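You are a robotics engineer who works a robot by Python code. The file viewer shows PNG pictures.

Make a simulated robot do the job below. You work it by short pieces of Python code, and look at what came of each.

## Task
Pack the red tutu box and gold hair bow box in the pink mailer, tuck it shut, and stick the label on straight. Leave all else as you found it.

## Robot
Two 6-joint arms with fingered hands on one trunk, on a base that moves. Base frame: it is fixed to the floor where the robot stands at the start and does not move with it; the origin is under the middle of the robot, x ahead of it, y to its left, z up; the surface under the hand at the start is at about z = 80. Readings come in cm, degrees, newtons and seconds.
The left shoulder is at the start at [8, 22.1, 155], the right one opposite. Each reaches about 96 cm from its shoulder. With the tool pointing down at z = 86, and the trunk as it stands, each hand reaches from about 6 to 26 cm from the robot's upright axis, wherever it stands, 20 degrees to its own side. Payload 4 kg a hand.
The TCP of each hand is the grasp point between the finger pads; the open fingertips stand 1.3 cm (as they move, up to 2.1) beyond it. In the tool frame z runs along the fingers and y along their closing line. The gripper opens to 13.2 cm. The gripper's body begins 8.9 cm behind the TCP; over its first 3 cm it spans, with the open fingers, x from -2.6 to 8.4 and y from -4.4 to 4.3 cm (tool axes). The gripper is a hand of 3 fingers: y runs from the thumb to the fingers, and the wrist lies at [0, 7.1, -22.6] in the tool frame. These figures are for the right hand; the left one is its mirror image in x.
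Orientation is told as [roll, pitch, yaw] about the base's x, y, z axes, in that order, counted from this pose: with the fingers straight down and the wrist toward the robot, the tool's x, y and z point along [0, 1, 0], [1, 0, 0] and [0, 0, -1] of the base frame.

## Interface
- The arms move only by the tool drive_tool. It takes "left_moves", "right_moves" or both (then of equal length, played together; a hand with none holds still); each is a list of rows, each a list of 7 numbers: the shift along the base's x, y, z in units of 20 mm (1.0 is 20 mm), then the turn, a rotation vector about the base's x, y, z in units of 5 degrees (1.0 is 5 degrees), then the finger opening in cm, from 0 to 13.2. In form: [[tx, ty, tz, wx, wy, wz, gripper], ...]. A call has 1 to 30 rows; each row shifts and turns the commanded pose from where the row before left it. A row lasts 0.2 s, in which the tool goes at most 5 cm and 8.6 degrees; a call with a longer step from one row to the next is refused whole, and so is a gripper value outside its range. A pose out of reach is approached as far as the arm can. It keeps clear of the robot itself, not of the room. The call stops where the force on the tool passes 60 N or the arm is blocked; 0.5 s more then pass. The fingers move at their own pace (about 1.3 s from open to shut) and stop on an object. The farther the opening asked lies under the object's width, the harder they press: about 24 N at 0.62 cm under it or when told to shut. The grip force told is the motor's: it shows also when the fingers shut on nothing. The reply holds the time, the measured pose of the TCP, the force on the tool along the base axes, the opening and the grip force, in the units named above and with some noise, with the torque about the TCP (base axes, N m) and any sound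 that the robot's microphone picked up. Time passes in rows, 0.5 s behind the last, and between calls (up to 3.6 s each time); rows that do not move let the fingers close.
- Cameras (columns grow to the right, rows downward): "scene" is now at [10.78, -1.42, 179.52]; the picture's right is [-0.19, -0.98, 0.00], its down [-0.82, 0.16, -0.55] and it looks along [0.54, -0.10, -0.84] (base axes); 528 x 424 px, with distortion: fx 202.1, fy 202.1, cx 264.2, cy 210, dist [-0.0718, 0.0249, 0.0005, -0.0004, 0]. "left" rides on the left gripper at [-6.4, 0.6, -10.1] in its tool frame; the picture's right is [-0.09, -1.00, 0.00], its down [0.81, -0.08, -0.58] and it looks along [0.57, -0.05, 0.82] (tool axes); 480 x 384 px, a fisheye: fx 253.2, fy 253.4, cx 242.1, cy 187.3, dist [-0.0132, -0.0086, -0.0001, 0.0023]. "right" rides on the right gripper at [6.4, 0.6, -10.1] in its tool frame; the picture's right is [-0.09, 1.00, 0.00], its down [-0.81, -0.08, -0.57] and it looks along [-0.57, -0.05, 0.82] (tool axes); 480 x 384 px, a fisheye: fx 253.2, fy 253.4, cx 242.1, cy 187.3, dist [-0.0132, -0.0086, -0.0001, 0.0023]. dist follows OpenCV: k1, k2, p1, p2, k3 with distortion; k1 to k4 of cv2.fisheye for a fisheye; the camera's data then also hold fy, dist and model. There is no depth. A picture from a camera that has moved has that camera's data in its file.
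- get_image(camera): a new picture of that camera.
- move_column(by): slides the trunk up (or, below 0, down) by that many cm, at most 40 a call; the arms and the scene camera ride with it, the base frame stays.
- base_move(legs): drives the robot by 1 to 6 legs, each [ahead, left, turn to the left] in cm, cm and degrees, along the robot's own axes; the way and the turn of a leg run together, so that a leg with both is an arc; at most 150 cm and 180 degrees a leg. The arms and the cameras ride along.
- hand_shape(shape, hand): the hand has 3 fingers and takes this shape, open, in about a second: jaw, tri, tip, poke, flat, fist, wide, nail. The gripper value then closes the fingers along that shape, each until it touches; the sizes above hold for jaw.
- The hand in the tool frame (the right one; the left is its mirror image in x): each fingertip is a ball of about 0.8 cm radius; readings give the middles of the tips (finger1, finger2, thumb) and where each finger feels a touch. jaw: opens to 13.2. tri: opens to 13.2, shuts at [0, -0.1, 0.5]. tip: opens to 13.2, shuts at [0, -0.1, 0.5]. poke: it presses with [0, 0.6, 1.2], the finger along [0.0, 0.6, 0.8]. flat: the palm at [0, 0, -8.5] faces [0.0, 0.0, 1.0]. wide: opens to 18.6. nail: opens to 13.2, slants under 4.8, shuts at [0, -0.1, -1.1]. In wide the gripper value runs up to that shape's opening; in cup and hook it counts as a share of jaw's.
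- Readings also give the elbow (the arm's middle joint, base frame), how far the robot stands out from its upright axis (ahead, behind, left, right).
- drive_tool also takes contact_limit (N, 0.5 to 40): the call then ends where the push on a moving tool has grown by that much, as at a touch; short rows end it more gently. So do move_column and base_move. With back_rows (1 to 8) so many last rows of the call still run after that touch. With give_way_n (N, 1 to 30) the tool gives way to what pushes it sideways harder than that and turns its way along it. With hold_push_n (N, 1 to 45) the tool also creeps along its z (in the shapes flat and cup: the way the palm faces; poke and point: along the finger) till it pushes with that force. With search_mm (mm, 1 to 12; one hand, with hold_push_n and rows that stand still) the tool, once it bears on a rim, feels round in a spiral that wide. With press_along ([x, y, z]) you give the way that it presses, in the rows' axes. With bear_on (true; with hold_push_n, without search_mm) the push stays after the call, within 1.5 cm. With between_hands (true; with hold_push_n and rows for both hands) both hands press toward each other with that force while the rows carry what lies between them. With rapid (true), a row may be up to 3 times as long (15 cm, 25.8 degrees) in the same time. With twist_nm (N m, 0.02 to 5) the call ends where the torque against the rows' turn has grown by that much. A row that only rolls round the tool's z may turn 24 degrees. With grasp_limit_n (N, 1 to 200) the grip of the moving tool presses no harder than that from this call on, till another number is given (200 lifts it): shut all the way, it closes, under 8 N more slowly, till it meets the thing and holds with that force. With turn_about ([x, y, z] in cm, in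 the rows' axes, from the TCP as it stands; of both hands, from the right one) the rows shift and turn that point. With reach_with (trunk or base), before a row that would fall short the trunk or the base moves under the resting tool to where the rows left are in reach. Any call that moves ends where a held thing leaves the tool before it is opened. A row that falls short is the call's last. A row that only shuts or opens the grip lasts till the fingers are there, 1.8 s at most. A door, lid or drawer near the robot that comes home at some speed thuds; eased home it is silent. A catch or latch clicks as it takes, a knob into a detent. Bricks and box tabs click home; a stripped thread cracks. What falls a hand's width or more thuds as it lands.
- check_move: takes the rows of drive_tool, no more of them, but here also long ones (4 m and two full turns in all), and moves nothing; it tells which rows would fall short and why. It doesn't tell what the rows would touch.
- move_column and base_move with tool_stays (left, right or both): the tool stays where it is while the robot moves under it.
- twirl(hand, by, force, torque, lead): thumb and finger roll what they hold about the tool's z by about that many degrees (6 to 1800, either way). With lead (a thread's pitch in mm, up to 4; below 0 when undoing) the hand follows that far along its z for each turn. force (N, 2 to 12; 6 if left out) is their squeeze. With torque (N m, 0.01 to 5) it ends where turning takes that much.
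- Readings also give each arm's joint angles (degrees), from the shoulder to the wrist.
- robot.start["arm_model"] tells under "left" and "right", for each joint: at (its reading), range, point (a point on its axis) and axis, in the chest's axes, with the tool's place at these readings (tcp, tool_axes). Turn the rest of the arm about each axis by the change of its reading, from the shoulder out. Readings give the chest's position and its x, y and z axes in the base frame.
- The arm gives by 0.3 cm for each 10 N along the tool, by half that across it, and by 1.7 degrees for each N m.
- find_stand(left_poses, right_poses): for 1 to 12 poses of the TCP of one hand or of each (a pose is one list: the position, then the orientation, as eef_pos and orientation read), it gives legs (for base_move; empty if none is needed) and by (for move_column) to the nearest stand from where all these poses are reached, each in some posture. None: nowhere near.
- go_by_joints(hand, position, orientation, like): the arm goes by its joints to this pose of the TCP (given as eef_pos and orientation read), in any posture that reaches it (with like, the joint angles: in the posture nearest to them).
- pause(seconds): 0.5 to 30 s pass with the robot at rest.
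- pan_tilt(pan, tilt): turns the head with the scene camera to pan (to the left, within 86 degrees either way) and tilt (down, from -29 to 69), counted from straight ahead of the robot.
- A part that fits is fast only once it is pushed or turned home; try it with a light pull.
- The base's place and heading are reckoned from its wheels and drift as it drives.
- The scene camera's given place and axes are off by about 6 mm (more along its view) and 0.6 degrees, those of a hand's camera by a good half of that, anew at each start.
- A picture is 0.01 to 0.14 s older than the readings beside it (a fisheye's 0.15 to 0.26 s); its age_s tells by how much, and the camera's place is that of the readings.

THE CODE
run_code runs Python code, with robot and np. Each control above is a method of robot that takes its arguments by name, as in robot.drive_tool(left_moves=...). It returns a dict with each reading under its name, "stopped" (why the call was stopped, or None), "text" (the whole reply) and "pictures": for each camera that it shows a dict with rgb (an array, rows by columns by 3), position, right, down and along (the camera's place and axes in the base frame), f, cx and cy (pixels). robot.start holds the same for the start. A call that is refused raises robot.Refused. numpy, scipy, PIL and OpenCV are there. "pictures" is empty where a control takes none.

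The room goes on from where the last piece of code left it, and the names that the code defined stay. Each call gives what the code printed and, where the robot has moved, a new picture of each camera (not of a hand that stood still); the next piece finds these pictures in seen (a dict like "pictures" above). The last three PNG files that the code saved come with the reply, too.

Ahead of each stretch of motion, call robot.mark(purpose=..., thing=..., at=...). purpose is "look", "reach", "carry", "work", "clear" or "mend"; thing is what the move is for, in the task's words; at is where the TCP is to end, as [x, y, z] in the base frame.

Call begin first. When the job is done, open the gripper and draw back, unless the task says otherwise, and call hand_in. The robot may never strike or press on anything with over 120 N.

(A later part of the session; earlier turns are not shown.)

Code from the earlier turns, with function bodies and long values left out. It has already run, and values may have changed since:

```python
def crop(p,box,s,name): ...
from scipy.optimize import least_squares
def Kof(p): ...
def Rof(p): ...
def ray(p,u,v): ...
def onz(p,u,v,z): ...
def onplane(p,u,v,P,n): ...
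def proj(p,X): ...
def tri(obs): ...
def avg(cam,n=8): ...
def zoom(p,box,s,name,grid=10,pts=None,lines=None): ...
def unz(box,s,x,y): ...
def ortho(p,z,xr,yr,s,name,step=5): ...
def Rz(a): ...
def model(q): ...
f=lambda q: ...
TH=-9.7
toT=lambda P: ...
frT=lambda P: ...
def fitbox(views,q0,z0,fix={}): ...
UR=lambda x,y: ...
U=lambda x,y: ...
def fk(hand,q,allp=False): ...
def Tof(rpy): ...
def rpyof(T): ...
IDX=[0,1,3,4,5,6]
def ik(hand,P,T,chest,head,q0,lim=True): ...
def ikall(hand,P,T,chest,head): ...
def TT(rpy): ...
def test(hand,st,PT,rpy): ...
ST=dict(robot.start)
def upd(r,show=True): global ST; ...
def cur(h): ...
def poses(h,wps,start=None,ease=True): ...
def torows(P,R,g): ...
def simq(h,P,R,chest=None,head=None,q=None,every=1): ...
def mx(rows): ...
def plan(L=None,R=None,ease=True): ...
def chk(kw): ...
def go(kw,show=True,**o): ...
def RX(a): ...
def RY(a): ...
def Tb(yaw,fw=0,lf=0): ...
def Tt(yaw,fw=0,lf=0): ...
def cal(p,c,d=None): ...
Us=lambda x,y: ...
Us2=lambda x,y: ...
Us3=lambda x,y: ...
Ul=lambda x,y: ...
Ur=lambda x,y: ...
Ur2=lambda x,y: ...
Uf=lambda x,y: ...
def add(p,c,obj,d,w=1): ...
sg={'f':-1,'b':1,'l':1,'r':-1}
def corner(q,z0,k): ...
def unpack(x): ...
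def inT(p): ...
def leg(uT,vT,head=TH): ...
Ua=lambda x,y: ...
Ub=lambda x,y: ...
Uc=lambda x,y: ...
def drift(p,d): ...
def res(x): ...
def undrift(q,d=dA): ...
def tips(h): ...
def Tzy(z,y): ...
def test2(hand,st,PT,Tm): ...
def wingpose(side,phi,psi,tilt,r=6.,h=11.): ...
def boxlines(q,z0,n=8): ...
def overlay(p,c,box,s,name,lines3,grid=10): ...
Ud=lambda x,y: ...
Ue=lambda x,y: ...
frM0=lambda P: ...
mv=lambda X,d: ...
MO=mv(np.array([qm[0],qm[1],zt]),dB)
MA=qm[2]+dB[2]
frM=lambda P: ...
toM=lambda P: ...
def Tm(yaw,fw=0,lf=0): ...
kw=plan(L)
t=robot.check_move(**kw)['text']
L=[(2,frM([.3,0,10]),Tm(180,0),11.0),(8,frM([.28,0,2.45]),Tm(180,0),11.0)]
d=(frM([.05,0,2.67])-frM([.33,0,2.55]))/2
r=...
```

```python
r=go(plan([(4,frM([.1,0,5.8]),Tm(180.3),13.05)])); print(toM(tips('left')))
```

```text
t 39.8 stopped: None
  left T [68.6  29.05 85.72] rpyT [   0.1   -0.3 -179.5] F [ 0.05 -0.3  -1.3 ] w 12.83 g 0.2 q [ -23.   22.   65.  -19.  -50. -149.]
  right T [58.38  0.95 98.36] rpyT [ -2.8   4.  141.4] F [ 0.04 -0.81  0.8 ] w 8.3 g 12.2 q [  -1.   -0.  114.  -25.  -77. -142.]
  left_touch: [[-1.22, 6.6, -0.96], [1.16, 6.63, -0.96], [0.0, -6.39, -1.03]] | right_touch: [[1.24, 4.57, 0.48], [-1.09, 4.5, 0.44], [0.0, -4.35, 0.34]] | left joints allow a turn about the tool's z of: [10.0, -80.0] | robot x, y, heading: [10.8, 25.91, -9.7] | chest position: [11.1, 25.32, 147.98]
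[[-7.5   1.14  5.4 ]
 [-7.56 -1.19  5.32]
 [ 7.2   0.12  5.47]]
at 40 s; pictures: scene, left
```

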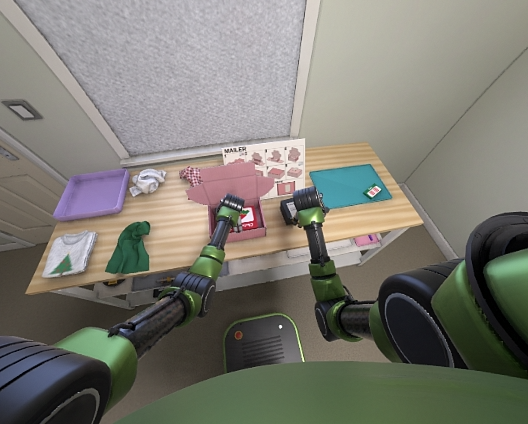

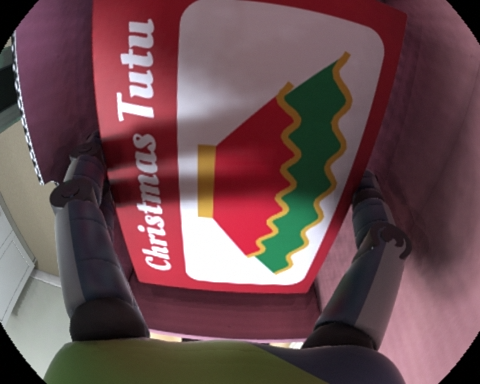

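```python
robot.mark(purpose='mend',thing='red tutu box',at=frM([.1,0,2.8]).round(1).tolist())
r=go(plan([(4,frM([.15,0,2.8]),Tm(180.3),13.05)]),contact_limit=4)
r=go(dict(left_moves=[[0,0,0,0,0,0,13.5],[0,0,0,0,0,0,13.5],[0,0,0,0,0,0,13.5]])); print(toM(tips('left')),toM(cur('left')[0]))
```

```text
t 41.6 stopped: None
  left T [68.82 28.95 82.64] rpyT [   0.     0.1 -179.6] F [-0.13  0.18  0.5 ] w 12.83 g 0.0 q [ -23.   23.   57.  -21.  -44. -146.]
  right T [58.35  0.96 98.38] rpyT [ -2.8   4.  141.4] F [ 0.44 -0.23  0.5 ] w 8.3 g 11.9 q [  -1.   -0.  114.  -25.  -77. -142.]
  left_touch: [[-1.12, 6.59, -0.91], [1.23, 6.6, -0.94], [-0.02, -6.45, -0.86]] | right_touch: [[1.25, 4.48, 0.46], [-1.06, 4.61, 0.45], [-0.05, -4.39, 0.4]] | left joints allow a turn about the tool's z of: [10.0, -60.0] | robot x, y, heading: [10.8, 25.91, -9.7] | chest position: [11.06, 25.33, 147.98]
t 43.5 stopped: None
  left T [68.8  28.96 82.62] rpyT [   0.     0.1 -179.6] F [-2.78 -0.37  2.1 ] w 13.2 g 0.0 q [ -23.   23.   57.  -21.  -44. -146.]
  right T [58.35  0.94 98.38] rpyT [ -2.8   4.  141.4] F [-0.43 -0.48  0.5 ] w 8.3 g 11.6 q [  -1.   -0.  114.  -25.  -77. -142.]
  left_mean force: [-0.86, 0.34, 2.1] | left_touch: [[-1.03, 6.55, -1.04], [1.27, 6.63, -1.03], [-0.05, -7.42, -0.16]] | right_mean force: [-0.16, 0.2, -0.34] | right_touch: [[1.23, 4.54, 0.58], [-1.06, 4.4, 0.46], [0.04, -4.38, 0.36]] | left joints allow a turn about the tool's z of: [10.0, -60.0] | robot x, y, heading: [10.8, 25.91, -9.7] | chest position: [10.96, 25.3, 147.88]
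[[-7.29  1.13  2.33]
 [-7.46 -1.27  2.29]
 [ 7.53 -0.11  2.32]] [ 0.16 -0.06  2.73]
at 44 s; pictures: scene, left
```

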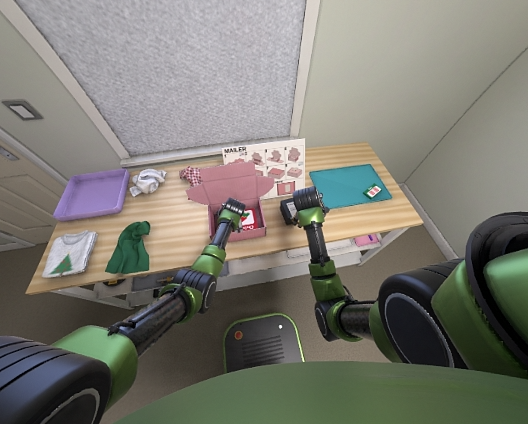

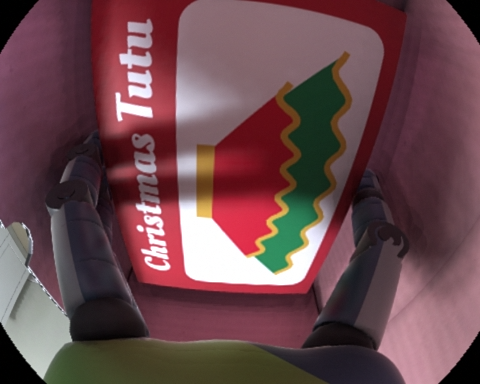

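```python
d=Rz(MA)@np.array([-.22,0,.1])/2
r=go(dict(left_moves=[[*d,0,0,0,13.5],[0,0,0,0,0,0,13.5],[0,0,0,0,0,0,13.5]])); print(toM(tips('left')),toM(cur('left')[0]))
```

```text
t 44.2 stopped: None
  left T [68.8  28.86 82.61] rpyT [   0.     0.  -179.6] F [-0.43  0.74  0.6 ] w 13.12 g 0.1 q [ -23.   23.   58.  -21.  -45. -146.]
  right T [58.39  0.95 98.36] rpyT [ -2.8   4.  141.4] F [ 0.1  -0.59  0.4 ] w 8.3 g 11.8 q [  -1.   -0.  114.  -25.  -77. -142.]
  left_mean force: [-0.48, 0.14, -0.17] | left_touch: [-, -, [-0.07, -7.53, -0.32]] | right_mean force: [-0.42, -0.35, -0.12] | right_touch: [[1.17, 4.44, 0.49], [-1.16, 4.5, 0.47], [-0.03, -4.44, 0.35]] | left joints allow a turn about the tool's z of: [10.0, -70.0] | robot x, y, heading: [10.81, 25.91, -9.7] | chest position: [11.11, 25.34, 148.02]
[[-7.52  0.96  2.27]
 [-7.47 -1.37  2.29]
 [ 7.54 -0.2   2.44]] [ 0.16 -0.16  2.72]
at 44 s; pictures: scene
```

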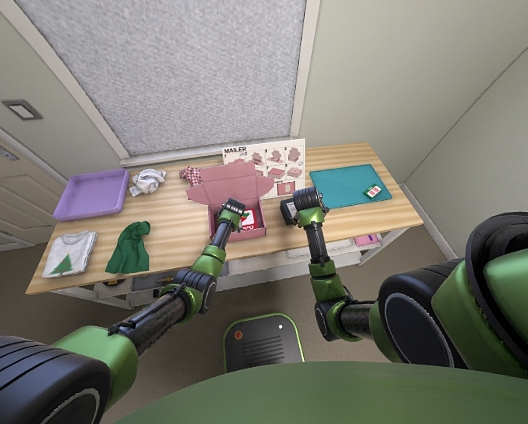

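```python
robot.mark(purpose='clear',thing='red tutu box',at=frM([0,0,12]).round(1).tolist())
rows=[[*(Rz(MA)@np.array(d)/2),0,0,0,13.5] for d in ([-.12,0,.4],[-.03,0,.8],[0,0,1.0],[0,0,1.0])]
r=go(dict(left_moves=rows)); print(toM(tips('left')),toM(cur('left')[0]))
```

```text
t 45.6 stopped: None
  left T [68.58 28.98 85.93] rpyT [   0.     0.  -179.6] F [ 0.02 -0.1  -0.4 ] w 13.65 g 0.1 q [ -23.   21.   66.  -19.  -51. -149.]
  right T [58.37  0.95 98.36] rpyT [ -2.8   4.  141.4] F [-0.77  0.37 -0.2 ] w 8.3 g 12.3 q [  -1.   -0.  114.  -25.  -77. -142.]
  right_touch: [[1.19, 4.52, 0.48], [-1.11, 4.53, 0.46], [0.04, -4.49, 0.5]] | left joints allow a turn about the tool's z of: [10.0, -90.0] | robot x, y, heading: [10.8, 25.91, -9.7] | chest position: [11.09, 25.35, 148.02]
[[-7.57  1.18  5.58]
 [-7.54 -1.26  5.63]
 [ 7.6  -0.07  5.8 ]] [-0.06 -0.04  6.04]
at 46 s; pictures: scene, left
```

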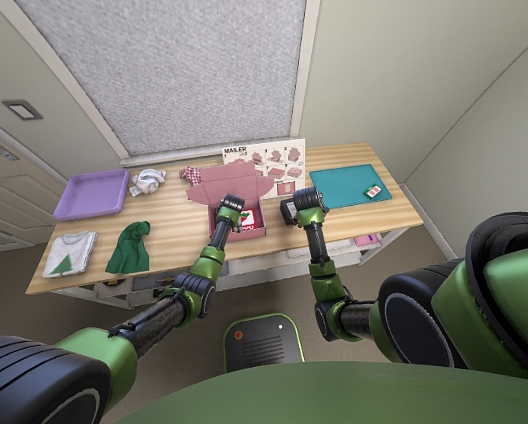

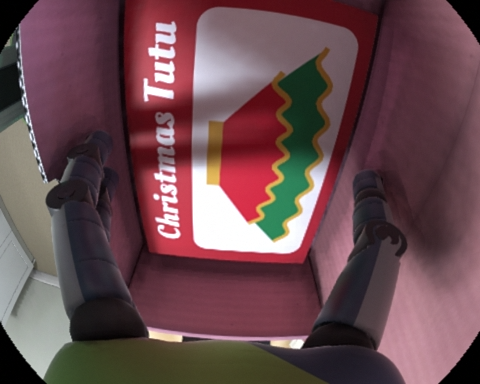

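```python
HD=ST['robot x, y, heading'][2]
def qs(hand,P,T):
    o=[np.round(q[IDX]).astype(int).tolist() for q in ikall(hand,P,T,ST['chest position'],HD)]
    return [q for q in o if q[4]<0] or ('flip',o)
HG=np.array([8.5,0,9.0]); WV=11.6
def Rlid(al): return RY(-(90-al))     # lid angle al: 90 upright, 0 shut
def lidpt(p,al): return HG+Rlid(al)@(np.array(p,float)-HG)
def wingpt(s,phi,d,h,off=0,al=90):
    a=np.radians(phi); return lidpt([8.5-d*np.sin(a)+off*np.cos(a),s*(WV+d*np.cos(a)+off*np.sin(a)),9+h],al)
def wingT(s,psi,lam,kap=0,fw=0): return RY(-fw)@Rz(s*psi)@RY(kap)@Tb(180,0,-s*lam)
for psi,lam,kap in [(0,0,0),(0,20,0),(10,10,0),(10,20,0),(15,20,0),(20,20,0),(20,30,0),(65,25,10),(90,25,35)]:
    print(psi,lam,kap,[qs(h,frM(wingpt(s,max(psi-20,0) if psi<30 else psi,5.3,13.8)),Rz(MA)@wingT(s,psi,lam,kap)) for h,s in(('left',1),('right',-1))], wingT(1,psi,lam,kap)[:,2])
```

```text
0 0 0 [('flip', []), ('flip', [])] [ 0.  0. -1.]
0 20 0 [('flip', [[5, 30, 77, -160, 67, 2]]), ('flip', [[0, 30, 77, -163, 66, 6]])] [ 0.   -0.34 -0.94]
10 10 0 [[[0, 29, 80, 1, -68, -166]], [[-5, 30, 79, -2, -68, -162]]] [ 0.03 -0.17 -0.98]
10 20 0 [[[3, 28, 80, 12, -66, -167]], [[-1, 28, 80, 9, -65, -162]]] [ 0.06 -0.34 -0.94]
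15 20 0 [[[3, 27, 82, 7, -65, -161]], [[-2, 27, 81, 4, -65, -156]]] [ 0.09 -0.33 -0.94]
20 20 0 [[[2, 26, 83, 3, -65, -155]], [[-3, 27, 82, 0, -65, -150]]] [ 0.12 -0.32 -0.94]
20 30 0 [[[6, 24, 83, 14, -61, -156]], [[1, 24, 84, 10, -60, -151]]] [ 0.17 -0.47 -0.87]
65 25 10 [[[-6, 18, 95, -23, -84, -101]], [[-11, 19, 94, -25, -85, -97]]] [ 0.32 -0.32 -0.89]
90 25 35 [[[-3, 18, 95, -8, -94, -74]], [[-8, 19, 94, -10, -95, -69]]] [ 0.42 -0.52 -0.74]
at 46 s; pictures: none, as the robot has not moved
```

```python
RM=Rz(MA)
L=[(4,frM([-.2,0,12]),Tm(180),11.0),(5,frM([-.8,9,20]),RM@wingT(1,6,8),7.0),(5,frM([2.5,17,26.3]),RM@wingT(1,12,18),4.5),(4,frM([7.3,18.2,27.2]),RM@wingT(1,12,20),4.5),(6,frM([7.3,18.2,27.2]),RM@wingT(1,12,20),4.5)]
Rr=[(4,frM([-9.6,-26.5,18.3]),Tt(146,5),7.0),(6,frM([-4.5,-14,17]),Tm(165,3),7.0),(6,frM([-.3,-1.5,13.5]),Tm(178),7.0),(8,frM([0,0,5.9]),Tm(180),7.0)]
simq('left',*poses('left',L)[:2],every=4); simq('right',*poses('right',Rr)[:2],every=4)
kw=plan(L,Rr); t=robot.check_move(**kw)['text']; print(t,{k:mx(v) for k,v in kw.items()})
if 'fall short' not in t:
    robot.mark(purpose='carry',thing='gold hair bow box',at=frM([0,0,4.9]).round(1).tolist())
    r=go(kw); print(toM(tips('left')),toM(tips('right')))
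```

```text
0 [ -23.   22.   64.  -19.  -50. -149.] 0.0
4 [ -23.   20.   75.  -17.  -59. -153.] 0.0
8 [ -14.   16.   92.   -8.  -69. -159.] 0.0
12 [  -1.   18.  100.    3.  -76. -163.] 0.0
16 [   4.   25.   92.    9.  -75. -164.] 0.0
20 [   5.   28.   88.   11.  -73. -164.] 0.0
24 [   5.   28.   88.   11.  -73. -164.] 0.0
0 [  -1.   -0.  113.  -25.  -76. -142.] 0.0
4 [  -2.    0.  112.  -24.  -75. -144.] 0.0
8 [ -11.    5.  105.  -22.  -73. -148.] 0.0
12 [ -21.   14.   91.  -21.  -69. -148.] 0.0
16 [ -26.   23.   75.  -20.  -62. -149.] 0.0
20 [ -27.   24.   66.  -21.  -56. -146.] 0.0
24 [ -27.   26.   58.  -23.  -49. -143.] 0.0
every row is in reach
left fingertips at the last pose, as now bent (base frame): [[75.2, 34.4, 106.3], [75.3, 32.2, 107.1], [90.5, 34.0, 106.8]]
right fingertips at the last pose, as now bent (base frame): [[67.5, 16.6, 85.3], [67.9, 19.0, 85.3], [77.6, 16.1, 85.4]] {'left_moves': (np.float64(3.06), np.float64(2.48)), 'right_moves': (np.float64(2.98), np.float64(3.41))}
t 51.6 stopped: None
  left T [ 75.93  47.28 107.14] rpyT [  19.9    0.3 -167.7] F [ 0.46 -0.94  0.4 ] w 4.57 g 0.1 q [   5.   27.   90.   10.  -74. -164.]
  right T [68.73 28.98 85.71] rpyT [  0.1   0.1 179.8] F [ 0.1  -0.59 -0.2 ] w 8.29 g 12.1 q [ -27.   25.   60.  -23.  -50. -143.]
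  right_touch: [[1.15, 4.52, 0.52], [-1.18, 4.34, 0.49], [0.02, -4.51, 0.41]] | left joints allow a turn about the tool's z of: [0.0, -90.0] | right joints allow a turn about the tool's z of: [70.0, -10.0] | robot x, y, heading: [10.8, 25.91, -9.7] | chest position: [11.07, 25.57, 147.85]
[[ 4.11 18.47 26.29]
 [ 4.54 16.29 27.19]
 [10.49 18.86 26.9 ]] [[-4.87 -1.26  5.29]
 [-4.88  1.12  5.34]
 [ 5.21 -0.08  5.4 ]]
at 52 s; pictures: scene, right, left
```

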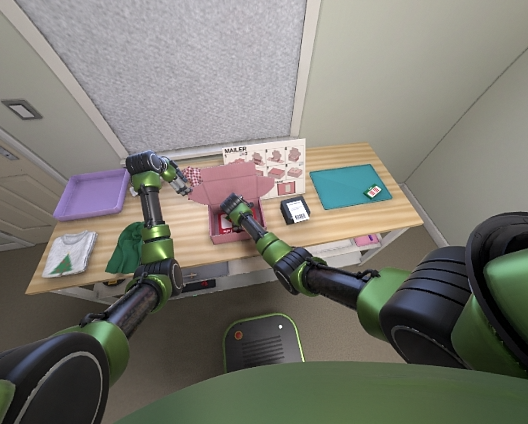

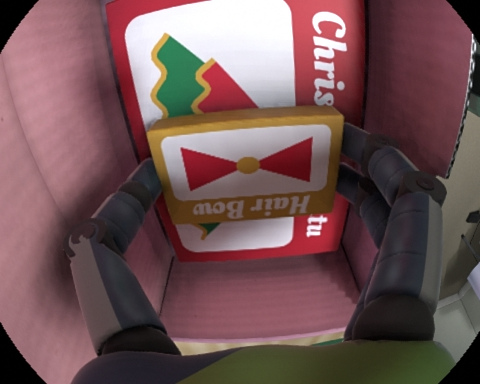

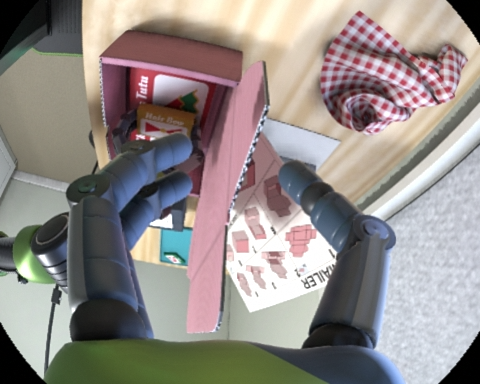

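```python
r=go(plan(None,[(3,frM([0,0,4.7]),Tm(180),7.0)]),contact_limit=3); print(toM(cur('right')[0]))
robot.mark(purpose='clear',thing='gold hair bow box',at=frM([0,0,12]).round(1).tolist())
r=go(dict(right_moves=[[0,0,0,0,0,0,10.4]]))
if not r.get('right_touch'):
    Rr=[(5,frM([-.2,0,12]),Tm(180),10.4),(5,frM([-.8,-9,20]),RM@wingT(-1,6,8),7.0),(5,frM([2.5,-17,26.3]),RM@wingT(-1,12,18),4.5),(4,frM([7.3,-18.2,27.2]),RM@wingT(-1,12,20),4.5)]
    kw=plan(None,Rr); t=robot.check_move(**kw)['text']; print(t)
    if 'fall short' not in t:
        robot.mark(purpose='reach',thing='lid wings of the pink mailer',at=frM(wingpt(-1,0,5.3,13.8)).round(1).tolist())
        go(kw)
        L6=avg('left',4); R6=avg('right',4)
        zoom(L6,(80,15,340,345),3.5,'a.png',20); zoom(R6,(140,15,400,345),3.5,'b.png',20)
```

```text
t 52.9 stopped: stopped in row 3 (right hand): the force on the tool changed by as much as was asked; the commanded pose now lies on the row's line, as far along as the tool got
  left T [ 75.95  47.28 107.12] rpyT [  19.9    0.3 -167.7] F [0.03 0.41 1.3 ] w 4.57 g 0.1 q [   5.   27.   90.   10.  -74. -164.]
  right T [68.74 28.95 85.16] rpyT [   0.    -0.4 -179.7] F [-0.2  -0.03  0.2 ] w 8.28 g 12.4 q [ -27.   25.   58.  -22.  -49. -144.]
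  right_touch: [[1.16, 4.51, 0.58], [-1.07, 4.44, 0.57], [-0.06, -4.5, 0.5]] | right joints allow a turn about the tool's z of: [60.0, -10.0] | robot x, y, heading: [10.8, 25.91, -9.7] | chest position: [11.09, 25.58, 147.85] | stopped in row 3 (right hand): the force on the tool changed by as much as was asked; the commanded pose now lies on the row's line, as far along as the tool got
[ 0.09 -0.08  5.27]
t 54.0 stopped: None
  left T [ 75.92  47.28 107.14] rpyT [  19.9    0.3 -167.7] F [ 0.05  0.31 -0.2 ] w 4.57 g 0.1 q [   5.   27.   90.   10.  -74. -164.]
  right T [68.72 28.93 85.15] rpyT [   0.    -0.4 -179.7] F [-0.19 -0.64 -0.5 ] w 10.21 g 0.2 q [ -27.   25.   58.  -22.  -49. -144.]
  left_mean force: [-0.18, -0.05, -0.2] | right_mean force: [0.12, 0.2, 0.15] | right joints allow a turn about the tool's z of: [60.0, -10.0] | robot x, y, heading: [10.8, 25.91, -9.7] | chest position: [11.07, 25.58, 147.85]
every row is in reach
right fingertips at the last pose, as now bent (base frame): [[70.7, -0.7, 106.1], [71.5, 1.4, 106.9], [82.4, -4.1, 106.7]]
t 59.1 stopped: None
  left T [ 75.91  47.26 107.09] rpyT [  19.8    0.3 -167.7] F [-0.58  0.41  0.  ] w 4.57 g 0.0 q [   5.   27.   90.   10.  -74. -164.]
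  right T [ 75.92  10.96 106.94] rpyT [-20.1   0.5 168. ] F [-0.46 -0.89  0.2 ] w 4.39 g 0.1 q [  -0.   27.   90.    7.  -73. -160.]
  right joints allow a turn about the tool's z of: [90.0, -10.0] | robot x, y, heading: [10.8, 25.91, -9.7] | chest position: [11.19, 25.34, 147.96]
at 59 s; pictures: scene, right, a.png, b.png
```

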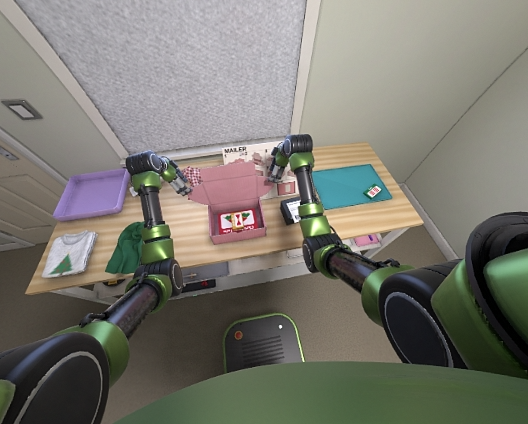

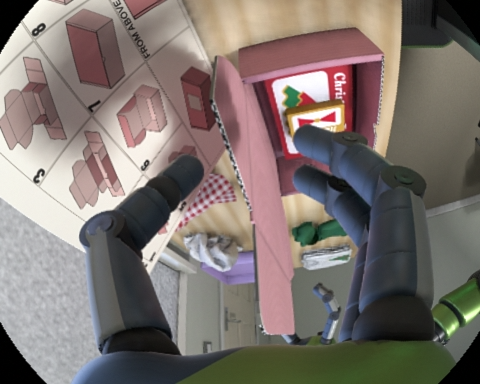

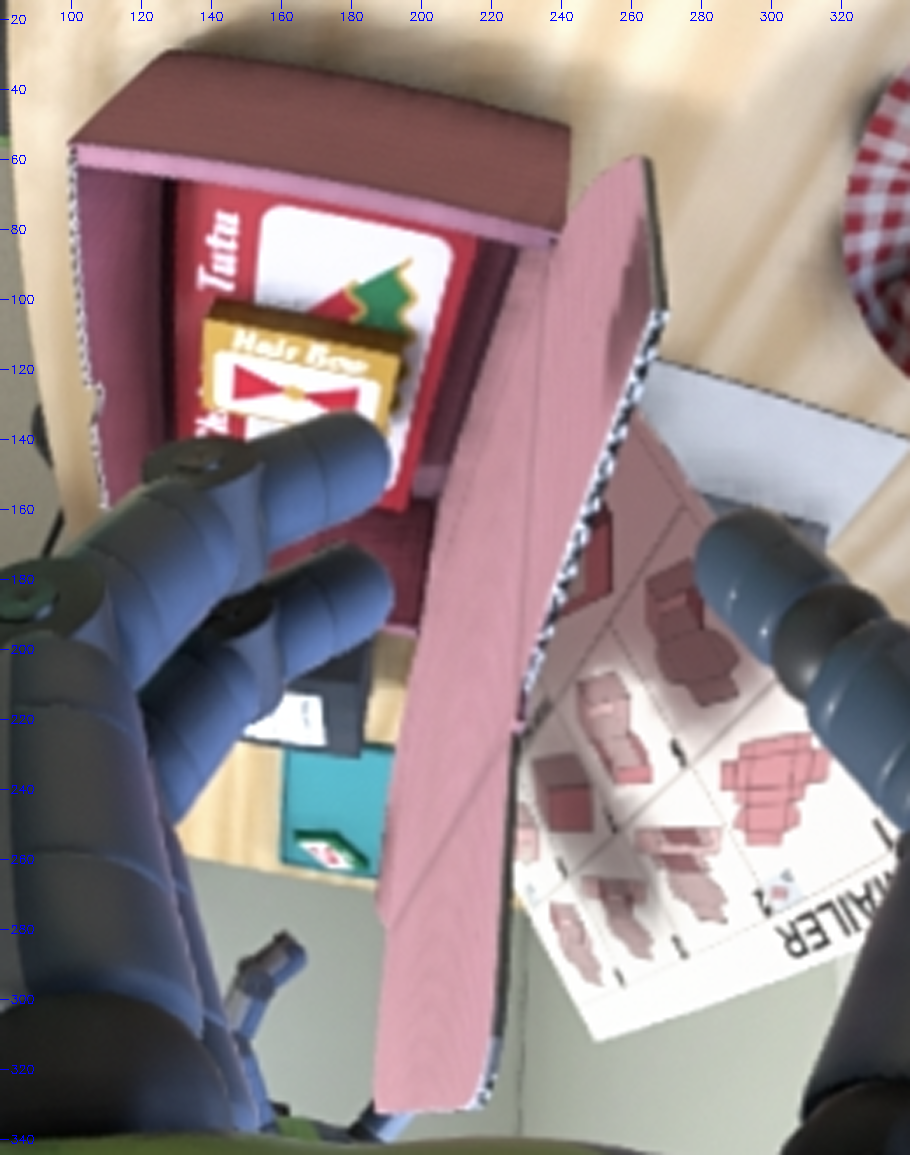

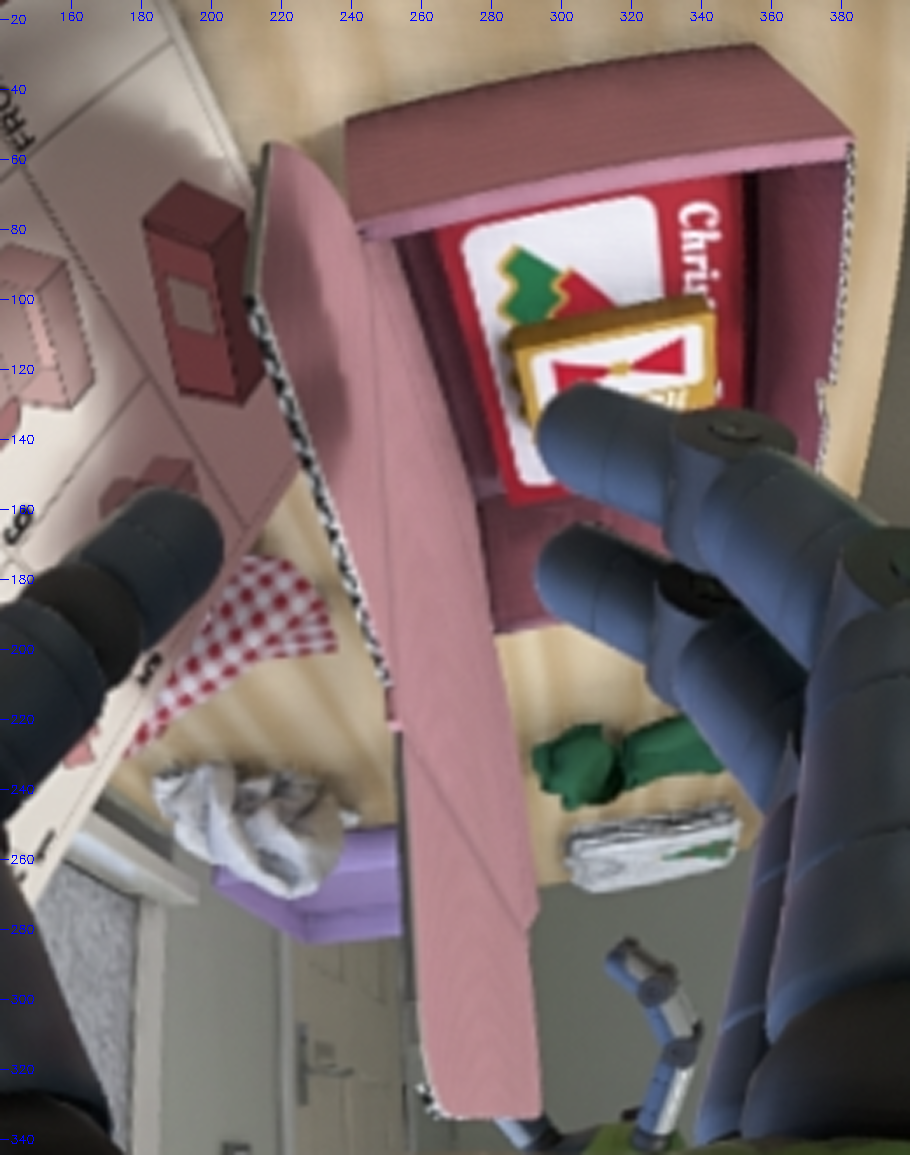

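```python
Ug=lambda x,y:unz((80,15),3.5,x,y); Uh=lambda x,y:unz((140,15),3.5,x,y)
S6=avg('scene',6)
MW,MD,MH=25.86,17.5,9.03
def mc(k): return np.array([sg[k[0]]*MD/2,sg[k[2]]*MW/2,MH if k[1]=='t' else 0])
def fitpose(ob,show=True):
    global MO,MA,RM
    f=lambda d:np.concatenate([proj(cal(p,c),MO+[d[0],d[1],0]+Rz(MA+d[2])@X)[0]-uv for p,c,X,uv in ob])
    s=least_squares(f,[0,0,0]); MO=MO+[s.x[0],s.x[1],0]; MA+=s.x[2]; RM=Rz(MA)
    print('shift T',toT([s.x[0],s.x[1],0])[:2],'turn',round(s.x[2],2),'now',toT(MO),round(MA-TH,2),'res',np.round(s.fun,1))
fitpose([(L6,'left',mc('fbl'),Ug(166,52)),(L6,'left',mc('bbl'),Ug(571,126)),(L6,'left',mc('ftl'),Ug(68,144)),(L6,'left',mc('btl'),Ug(565,233)),
 (R6,'right',mc('fbr'),Uh(757,43)),(R6,'right',mc('bbr'),Uh(345,119)),(R6,'right',mc('ftr'),Uh(856,135)),(R6,'right',mc('btr'),Uh(353,223))])
L6c=cal(L6,'left'); R6c=cal(R6,'right')
for k,a,b in [('lidcreaseL',Ug(516,728),Uh(529,932)),('lidcreaseR',Ug(387,930),Uh(400,727))]:
    X,e=tri([(L6c,*a),(R6c,*b)]); print(k,toM(X),np.round(e,2))
zoom(S6,(175,140,300,255),9,'c.png')
WOUT=[(0,.3),(1.5,.7),(3.5,1.9),(6.3,4.6),(8.4,8.4),(8.4,14.1),(0,16.5)]
LL_=16.9; FL=7.9
def flappt(phi,r,v,al=90,off=0):
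    a=np.radians(phi); return lidpt([8.5-r*np.sin(a)+off*np.cos(a),v,9+LL_+r*np.cos(a)+off*np.sin(a)],al)
def dens(pts,n=6): return np.vstack([np.linspace(a,b,n) for a,b in zip(pts[:-1],pts[1:])])
def wire(al=90,wl=0,wr=0,fl=0,body=True):
    W=[]
    if body: W+=[dens([mc(k) for k in ('fbl','fbr','ftr','ftl','fbl','bbl','btl','ftl')]),dens([mc(k) for k in ('fbr','bbr','btr','ftr')])]
    W+=[dens([lidpt([8.5,v,9+h],al) for v,h in [(WV,0),(WV,LL_),(-WV,LL_),(-WV,0),(WV,0)]])]
    for s_,ph in ((1,wl),(-1,wr)): W+=[dens([wingpt(s_,ph,d,h,0,al) for d,h in WOUT])]
    W+=[dens([flappt(fl,r,v,al) for r,v in [(0,11.9),(FL-1,11.6),(FL,10.8),(FL,-10.8),(FL-1,-11.6),(0,-11.9)]])]
    return [frM(w) for w in W]
overlay(L6,'left',(80,15,340,345),3.5,'a.png',wire(),20); overlay(R6,'right',(140,15,400,345),3.5,'b.png',wire(),20); overlay(S6,'scene',(175,140,300,255),9,'c.png',wire())
```

```text
shift T [0.11 0.01] turn -0.4 now [68.75 29.03 79.89] -0.23 res [ 0.2 -2.8 -0.1 -0.8 -0.1 -2.7 -0.4 -0.9 -0.3 -1.5 -0.6 -1.8  0.1 -1.4 -1.7 -1.3]
lidcreaseL [ 8.6  10.7  25.73] [0.34 0.34]
lidcreaseR [  8.68 -10.57  25.8 ] [0.04 0.04]
at 59 s; pictures: a.png, b.png, c.png
```

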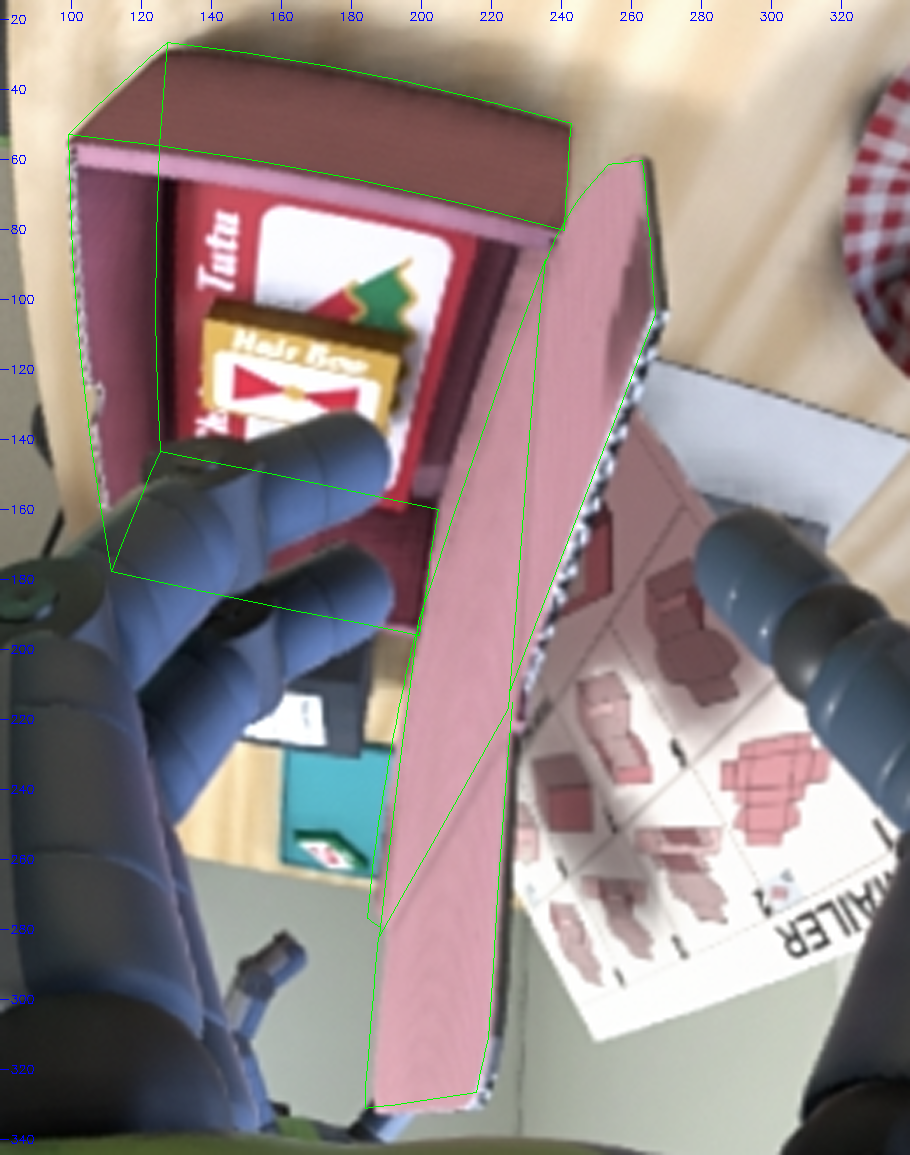

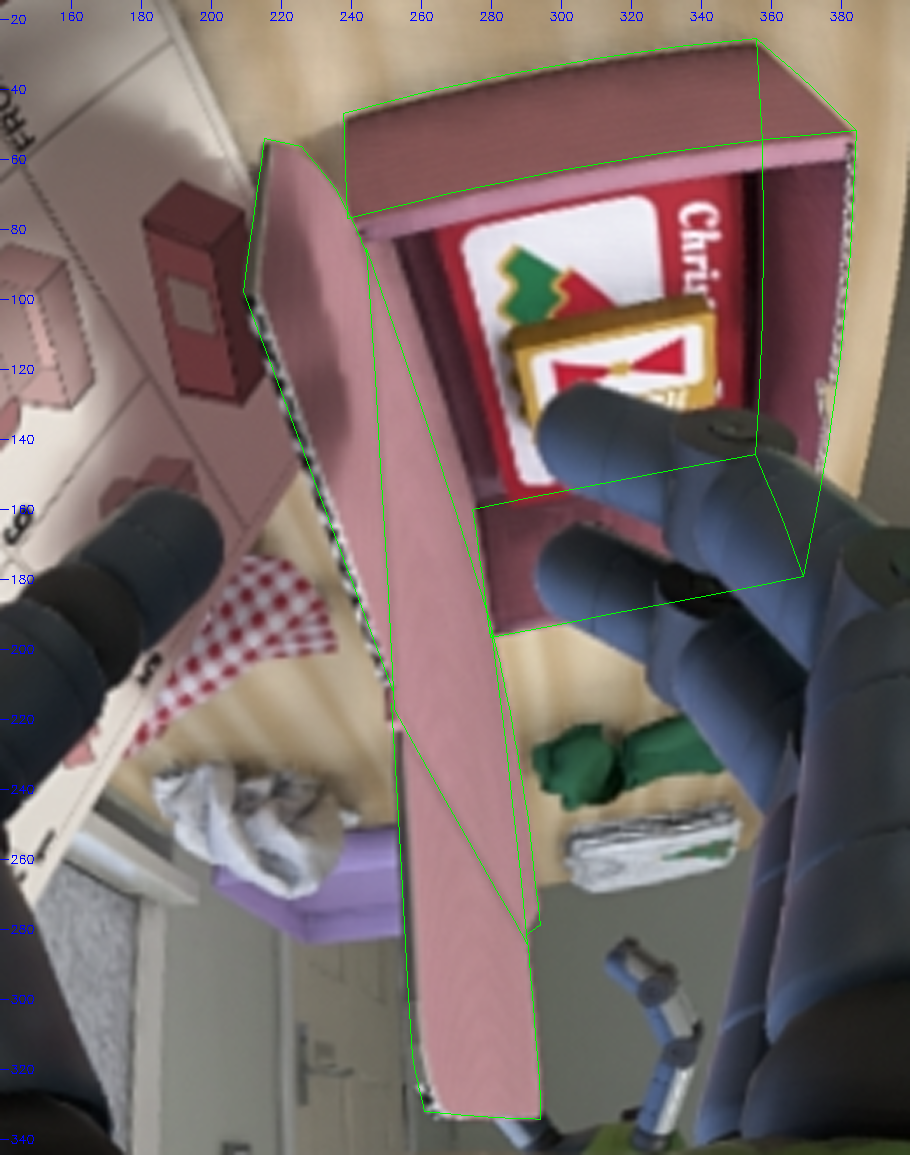

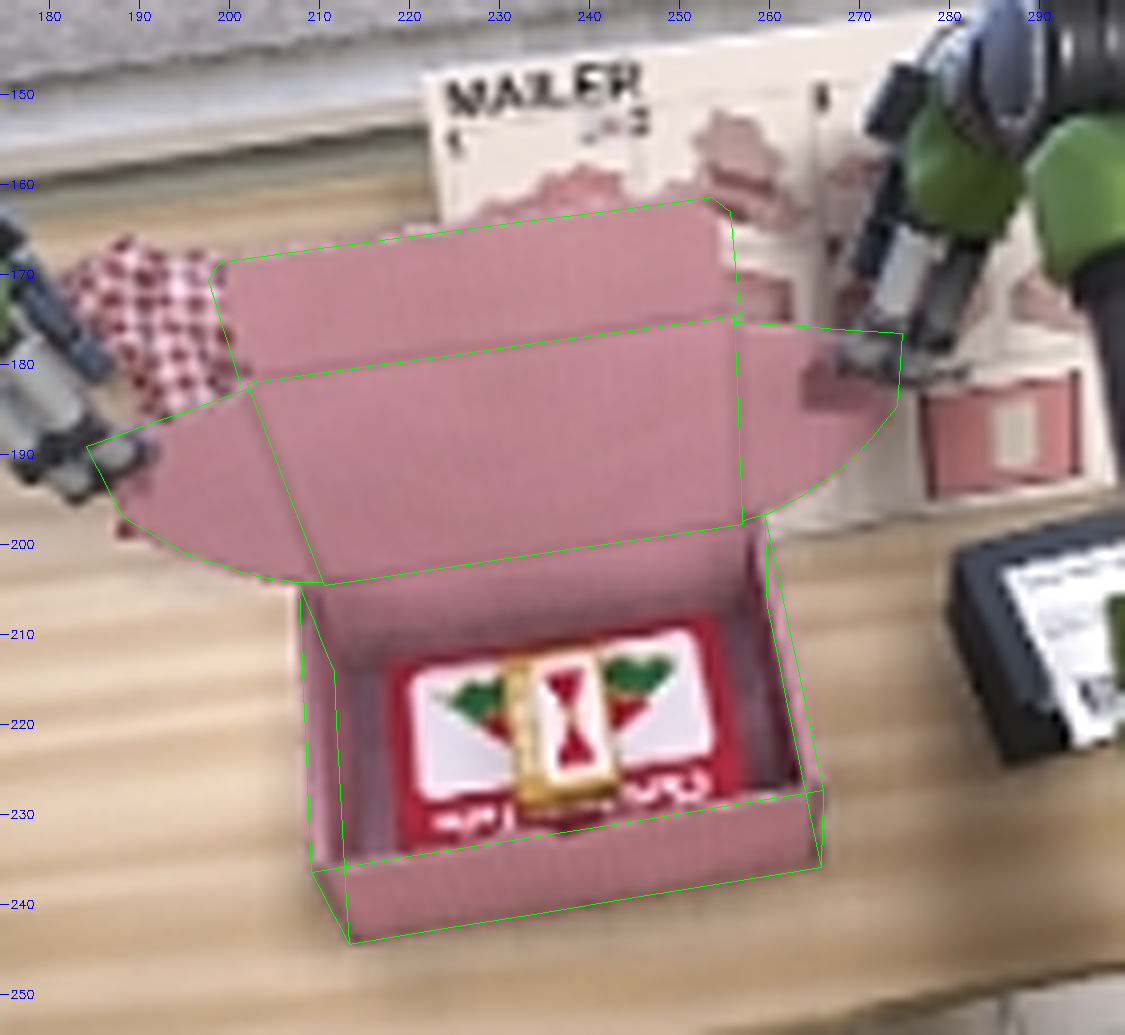

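```python
WV=11.45; MW=25.6
def wpose(s,phi,psi,lam=20,kap=0,d=5.3,h=13.3,al=90,dy=0,fw=0):
    T=wingT(s,psi,lam,kap,fw); tip=wingpt(s,phi,d,h,.12,al)
    return frM(tip-T@np.array([0,dy,.45])),RM@T
W={}
for hnd,s_ in (('left',1),('right',-1)):
    p1,t1=wpose(s_,0,12,h=15.3,d=6.0); p2,t2=wpose(s_,2,12); p3,t3=wpose(s_,11,12)
    W[hnd]=[(3,p1,t1,3.6),(3,p2,t2,2.4),(3,p3,t3,0.9)]
kw=plan(W['left'],W['right']); t=robot.check_move(**kw)['text']; print(t)
if 'fall short' not in t:
    r=go(kw,grasp_limit_n=7)
    r=go(dict(left_moves=[[0]*7]*3,right_moves=[[0]*7]*3),grasp_limit_n=7)
    print(toM(tips('left')),toM(tips('right')),ST['left_wrist_torque'],ST['right_wrist_torque'])
```

```text
every row is in reach
left fingertips at the last pose, as now bent (base frame): [[79.9, 33.2, 101.7], [80.0, 30.9, 102.5], [86.2, 32.3, 102.2]]
right fingertips at the last pose, as now bent (base frame): [[74.0, -0.6, 101.7], [74.8, 1.5, 102.6], [80.2, -1.9, 102.3]]
t 61.7 stopped: None
  left T [ 76.45  45.77 102.49] rpyT [  19.8    0.  -168.2] F [ 0.79 -0.47  0.  ] w 0.81 g 0.0 q [   3.   26.   84.   10.  -67. -164.]
  right T [ 76.31  12.18 102.68] rpyT [-19.9   0.  168. ] F [ 0.82  1.15 -0.2 ] w 1.13 g 7.1 q [  -1.   26.   84.    7.  -66. -160.]
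  right_touch: [-, [-1.3, 0.35, 0.4], [0.11, -0.23, 0.14]] | left joints allow a turn about the tool's z of: [0.0, -110.0] | right joints allow a turn about the tool's z of: [100.0, -10.0] | robot x, y, heading: [10.81, 25.91, -9.7] | chest position: [11.22, 25.33, 147.96]
t 62.8 stopped: None
  left T [ 76.45  45.79 102.45] rpyT [  19.8    0.  -168.3] F [0.59 0.1  0.  ] w 0.01 g 6.6 q [   3.   26.   84.   10.  -67. -164.]
  right T [ 76.33  12.19 102.7 ] rpyT [-19.9   0.  168.1] F [-0.2  -0.03 -0.3 ] w 0.99 g 7.5 q [  -1.   26.   84.    7.  -66. -160.]
  left_mean force: [0.06, -0.05, 0.02] | left_touch: [[-1.08, -0.02, 0.56], [1.16, 0.39, 0.6], [-0.1, -0.21, 0.4]] | right_mean force: [-0.12, -0.6, 0.11] | right_touch: [-, [-1.3, 0.47, 0.36], [0.1, -0.17, 0.24]] | left joints allow a turn about the tool's z of: [0.0, -110.0] | right joints allow a turn about the tool's z of: [100.0, -10.0] | robot x, y, heading: [10.8, 25.91, -9.7] | chest position: [11.22, 25.34, 147.96]
[[ 6.87 17.6  21.79]
 [ 7.03 15.23 22.38]
 [ 8.45 16.79 22.17]] [[  6.65 -17.69  22.16]
 [  6.91 -15.35  22.84]
 [  8.51 -16.91  22.61]] [-0.01, 0.02, -0.02] [-0.03, 0.01, 0.05]
at 63 s; pictures: scene, right, left
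```

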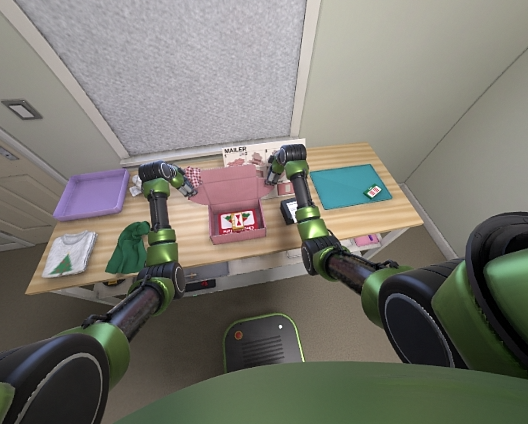

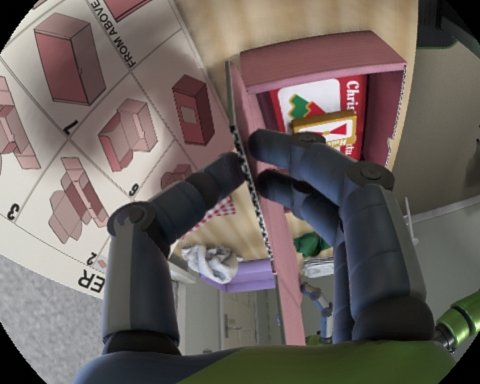

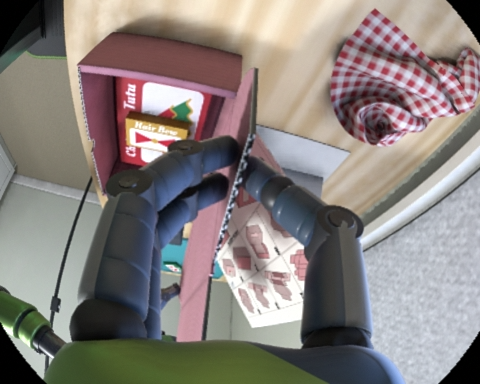

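```python
robot.mark(purpose='work',thing='lid wings of the pink mailer',at=frM(wingpt(1,115,5.3,13.3)).round(1).tolist())
for hnd,s_ in (('left',1),('right',-1)):
    W[hnd]=[(1,*wpose(s_,ph,ph+3),0.0) for ph in (14,19,25,31,37,43,49,55)]
kw=plan(W['left'],W['right'],ease=False)
for k in kw: kw[k]+=[[0]*7]*3
t=robot.check_move(**kw)['text']; print(t)
if 'fall short' not in t:
    r=go(kw,contact_limit=8)
    print(toM(tips('left')),toM(tips('right')),ST['left_wrist_torque'],ST['right_wrist_torque'])
def look3(al,wl,wr,fl,sbox=(175,140,300,255),n=3):
    global Sx,Lx,Rx
    Sx=avg('scene',n+2); Lx=avg('left',n); Rx=avg('right',n); w=wire(al,wl,wr,fl) if al is not None else []
    overlay(Lx,'left',(0,0,480,384),2,'a.png',w,20); overlay(Rx,'right',(0,0,480,384),2,'b.png',w,20); overlay(Sx,'scene',sbox,8,'c.png',w)
look3(90,55,55,0)
```

```text
every row is in reach
left fingertips at the last pose, as now bent (base frame): [[78.0, 31.0, 102.0], [79.6, 29.3, 102.6], [79.8, 31.3, 102.4]]
right fingertips at the last pose, as now bent (base frame): [[72.8, 2.2, 101.9], [74.8, 3.2, 102.6], [74.4, 1.0, 102.4]]
t 65.3 stopped: None
  left T [ 72.84  43.83 102.79] rpyT [  20.2    0.  -122.2] F [ 0.79  3.69 -1.6 ] w 0.01 g 7.5 q [  -8.   19.   96.  -29.  -80. -110.]
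  right T [ 72.7   13.96 102.62] rpyT [-20.2   0.3 121.5] F [-0.33 -4.01 -1.  ] w 0.84 g 6.7 q [ -14.   20.   94.  -32.  -82. -105.]
  left_mean force: [0.29, 3.22, -1.44] | left_touch: [[-1.12, -0.14, 0.52], [1.22, 0.23, 0.5], [-0.09, -0.18, 0.42]] | right_mean force: [-0.58, -3.44, -0.07] | right_touch: [-, [-1.35, 0.47, 0.55], [0.16, -0.26, 0.19]] | left joints allow a turn about the tool's z of: [50.0, -60.0] | right joints allow a turn about the tool's z of: [50.0, -60.0] | robot x, y, heading: [10.8, 25.91, -9.7] | chest position: [11.16, 25.34, 147.96]
[[ 2.89 14.87 22.05]
 [ 4.64 13.49 22.82]
 [ 4.65 15.52 22.44]] [[  2.82 -14.99  22.09]
 [  4.56 -13.53  22.76]
 [  4.6  -15.82  22.46]] [-0.01, 0.0, -0.02] [-0.01, -0.01, 0.0]
at 65 s; pictures: scene, right, left, a.png, b.png, c.png
```

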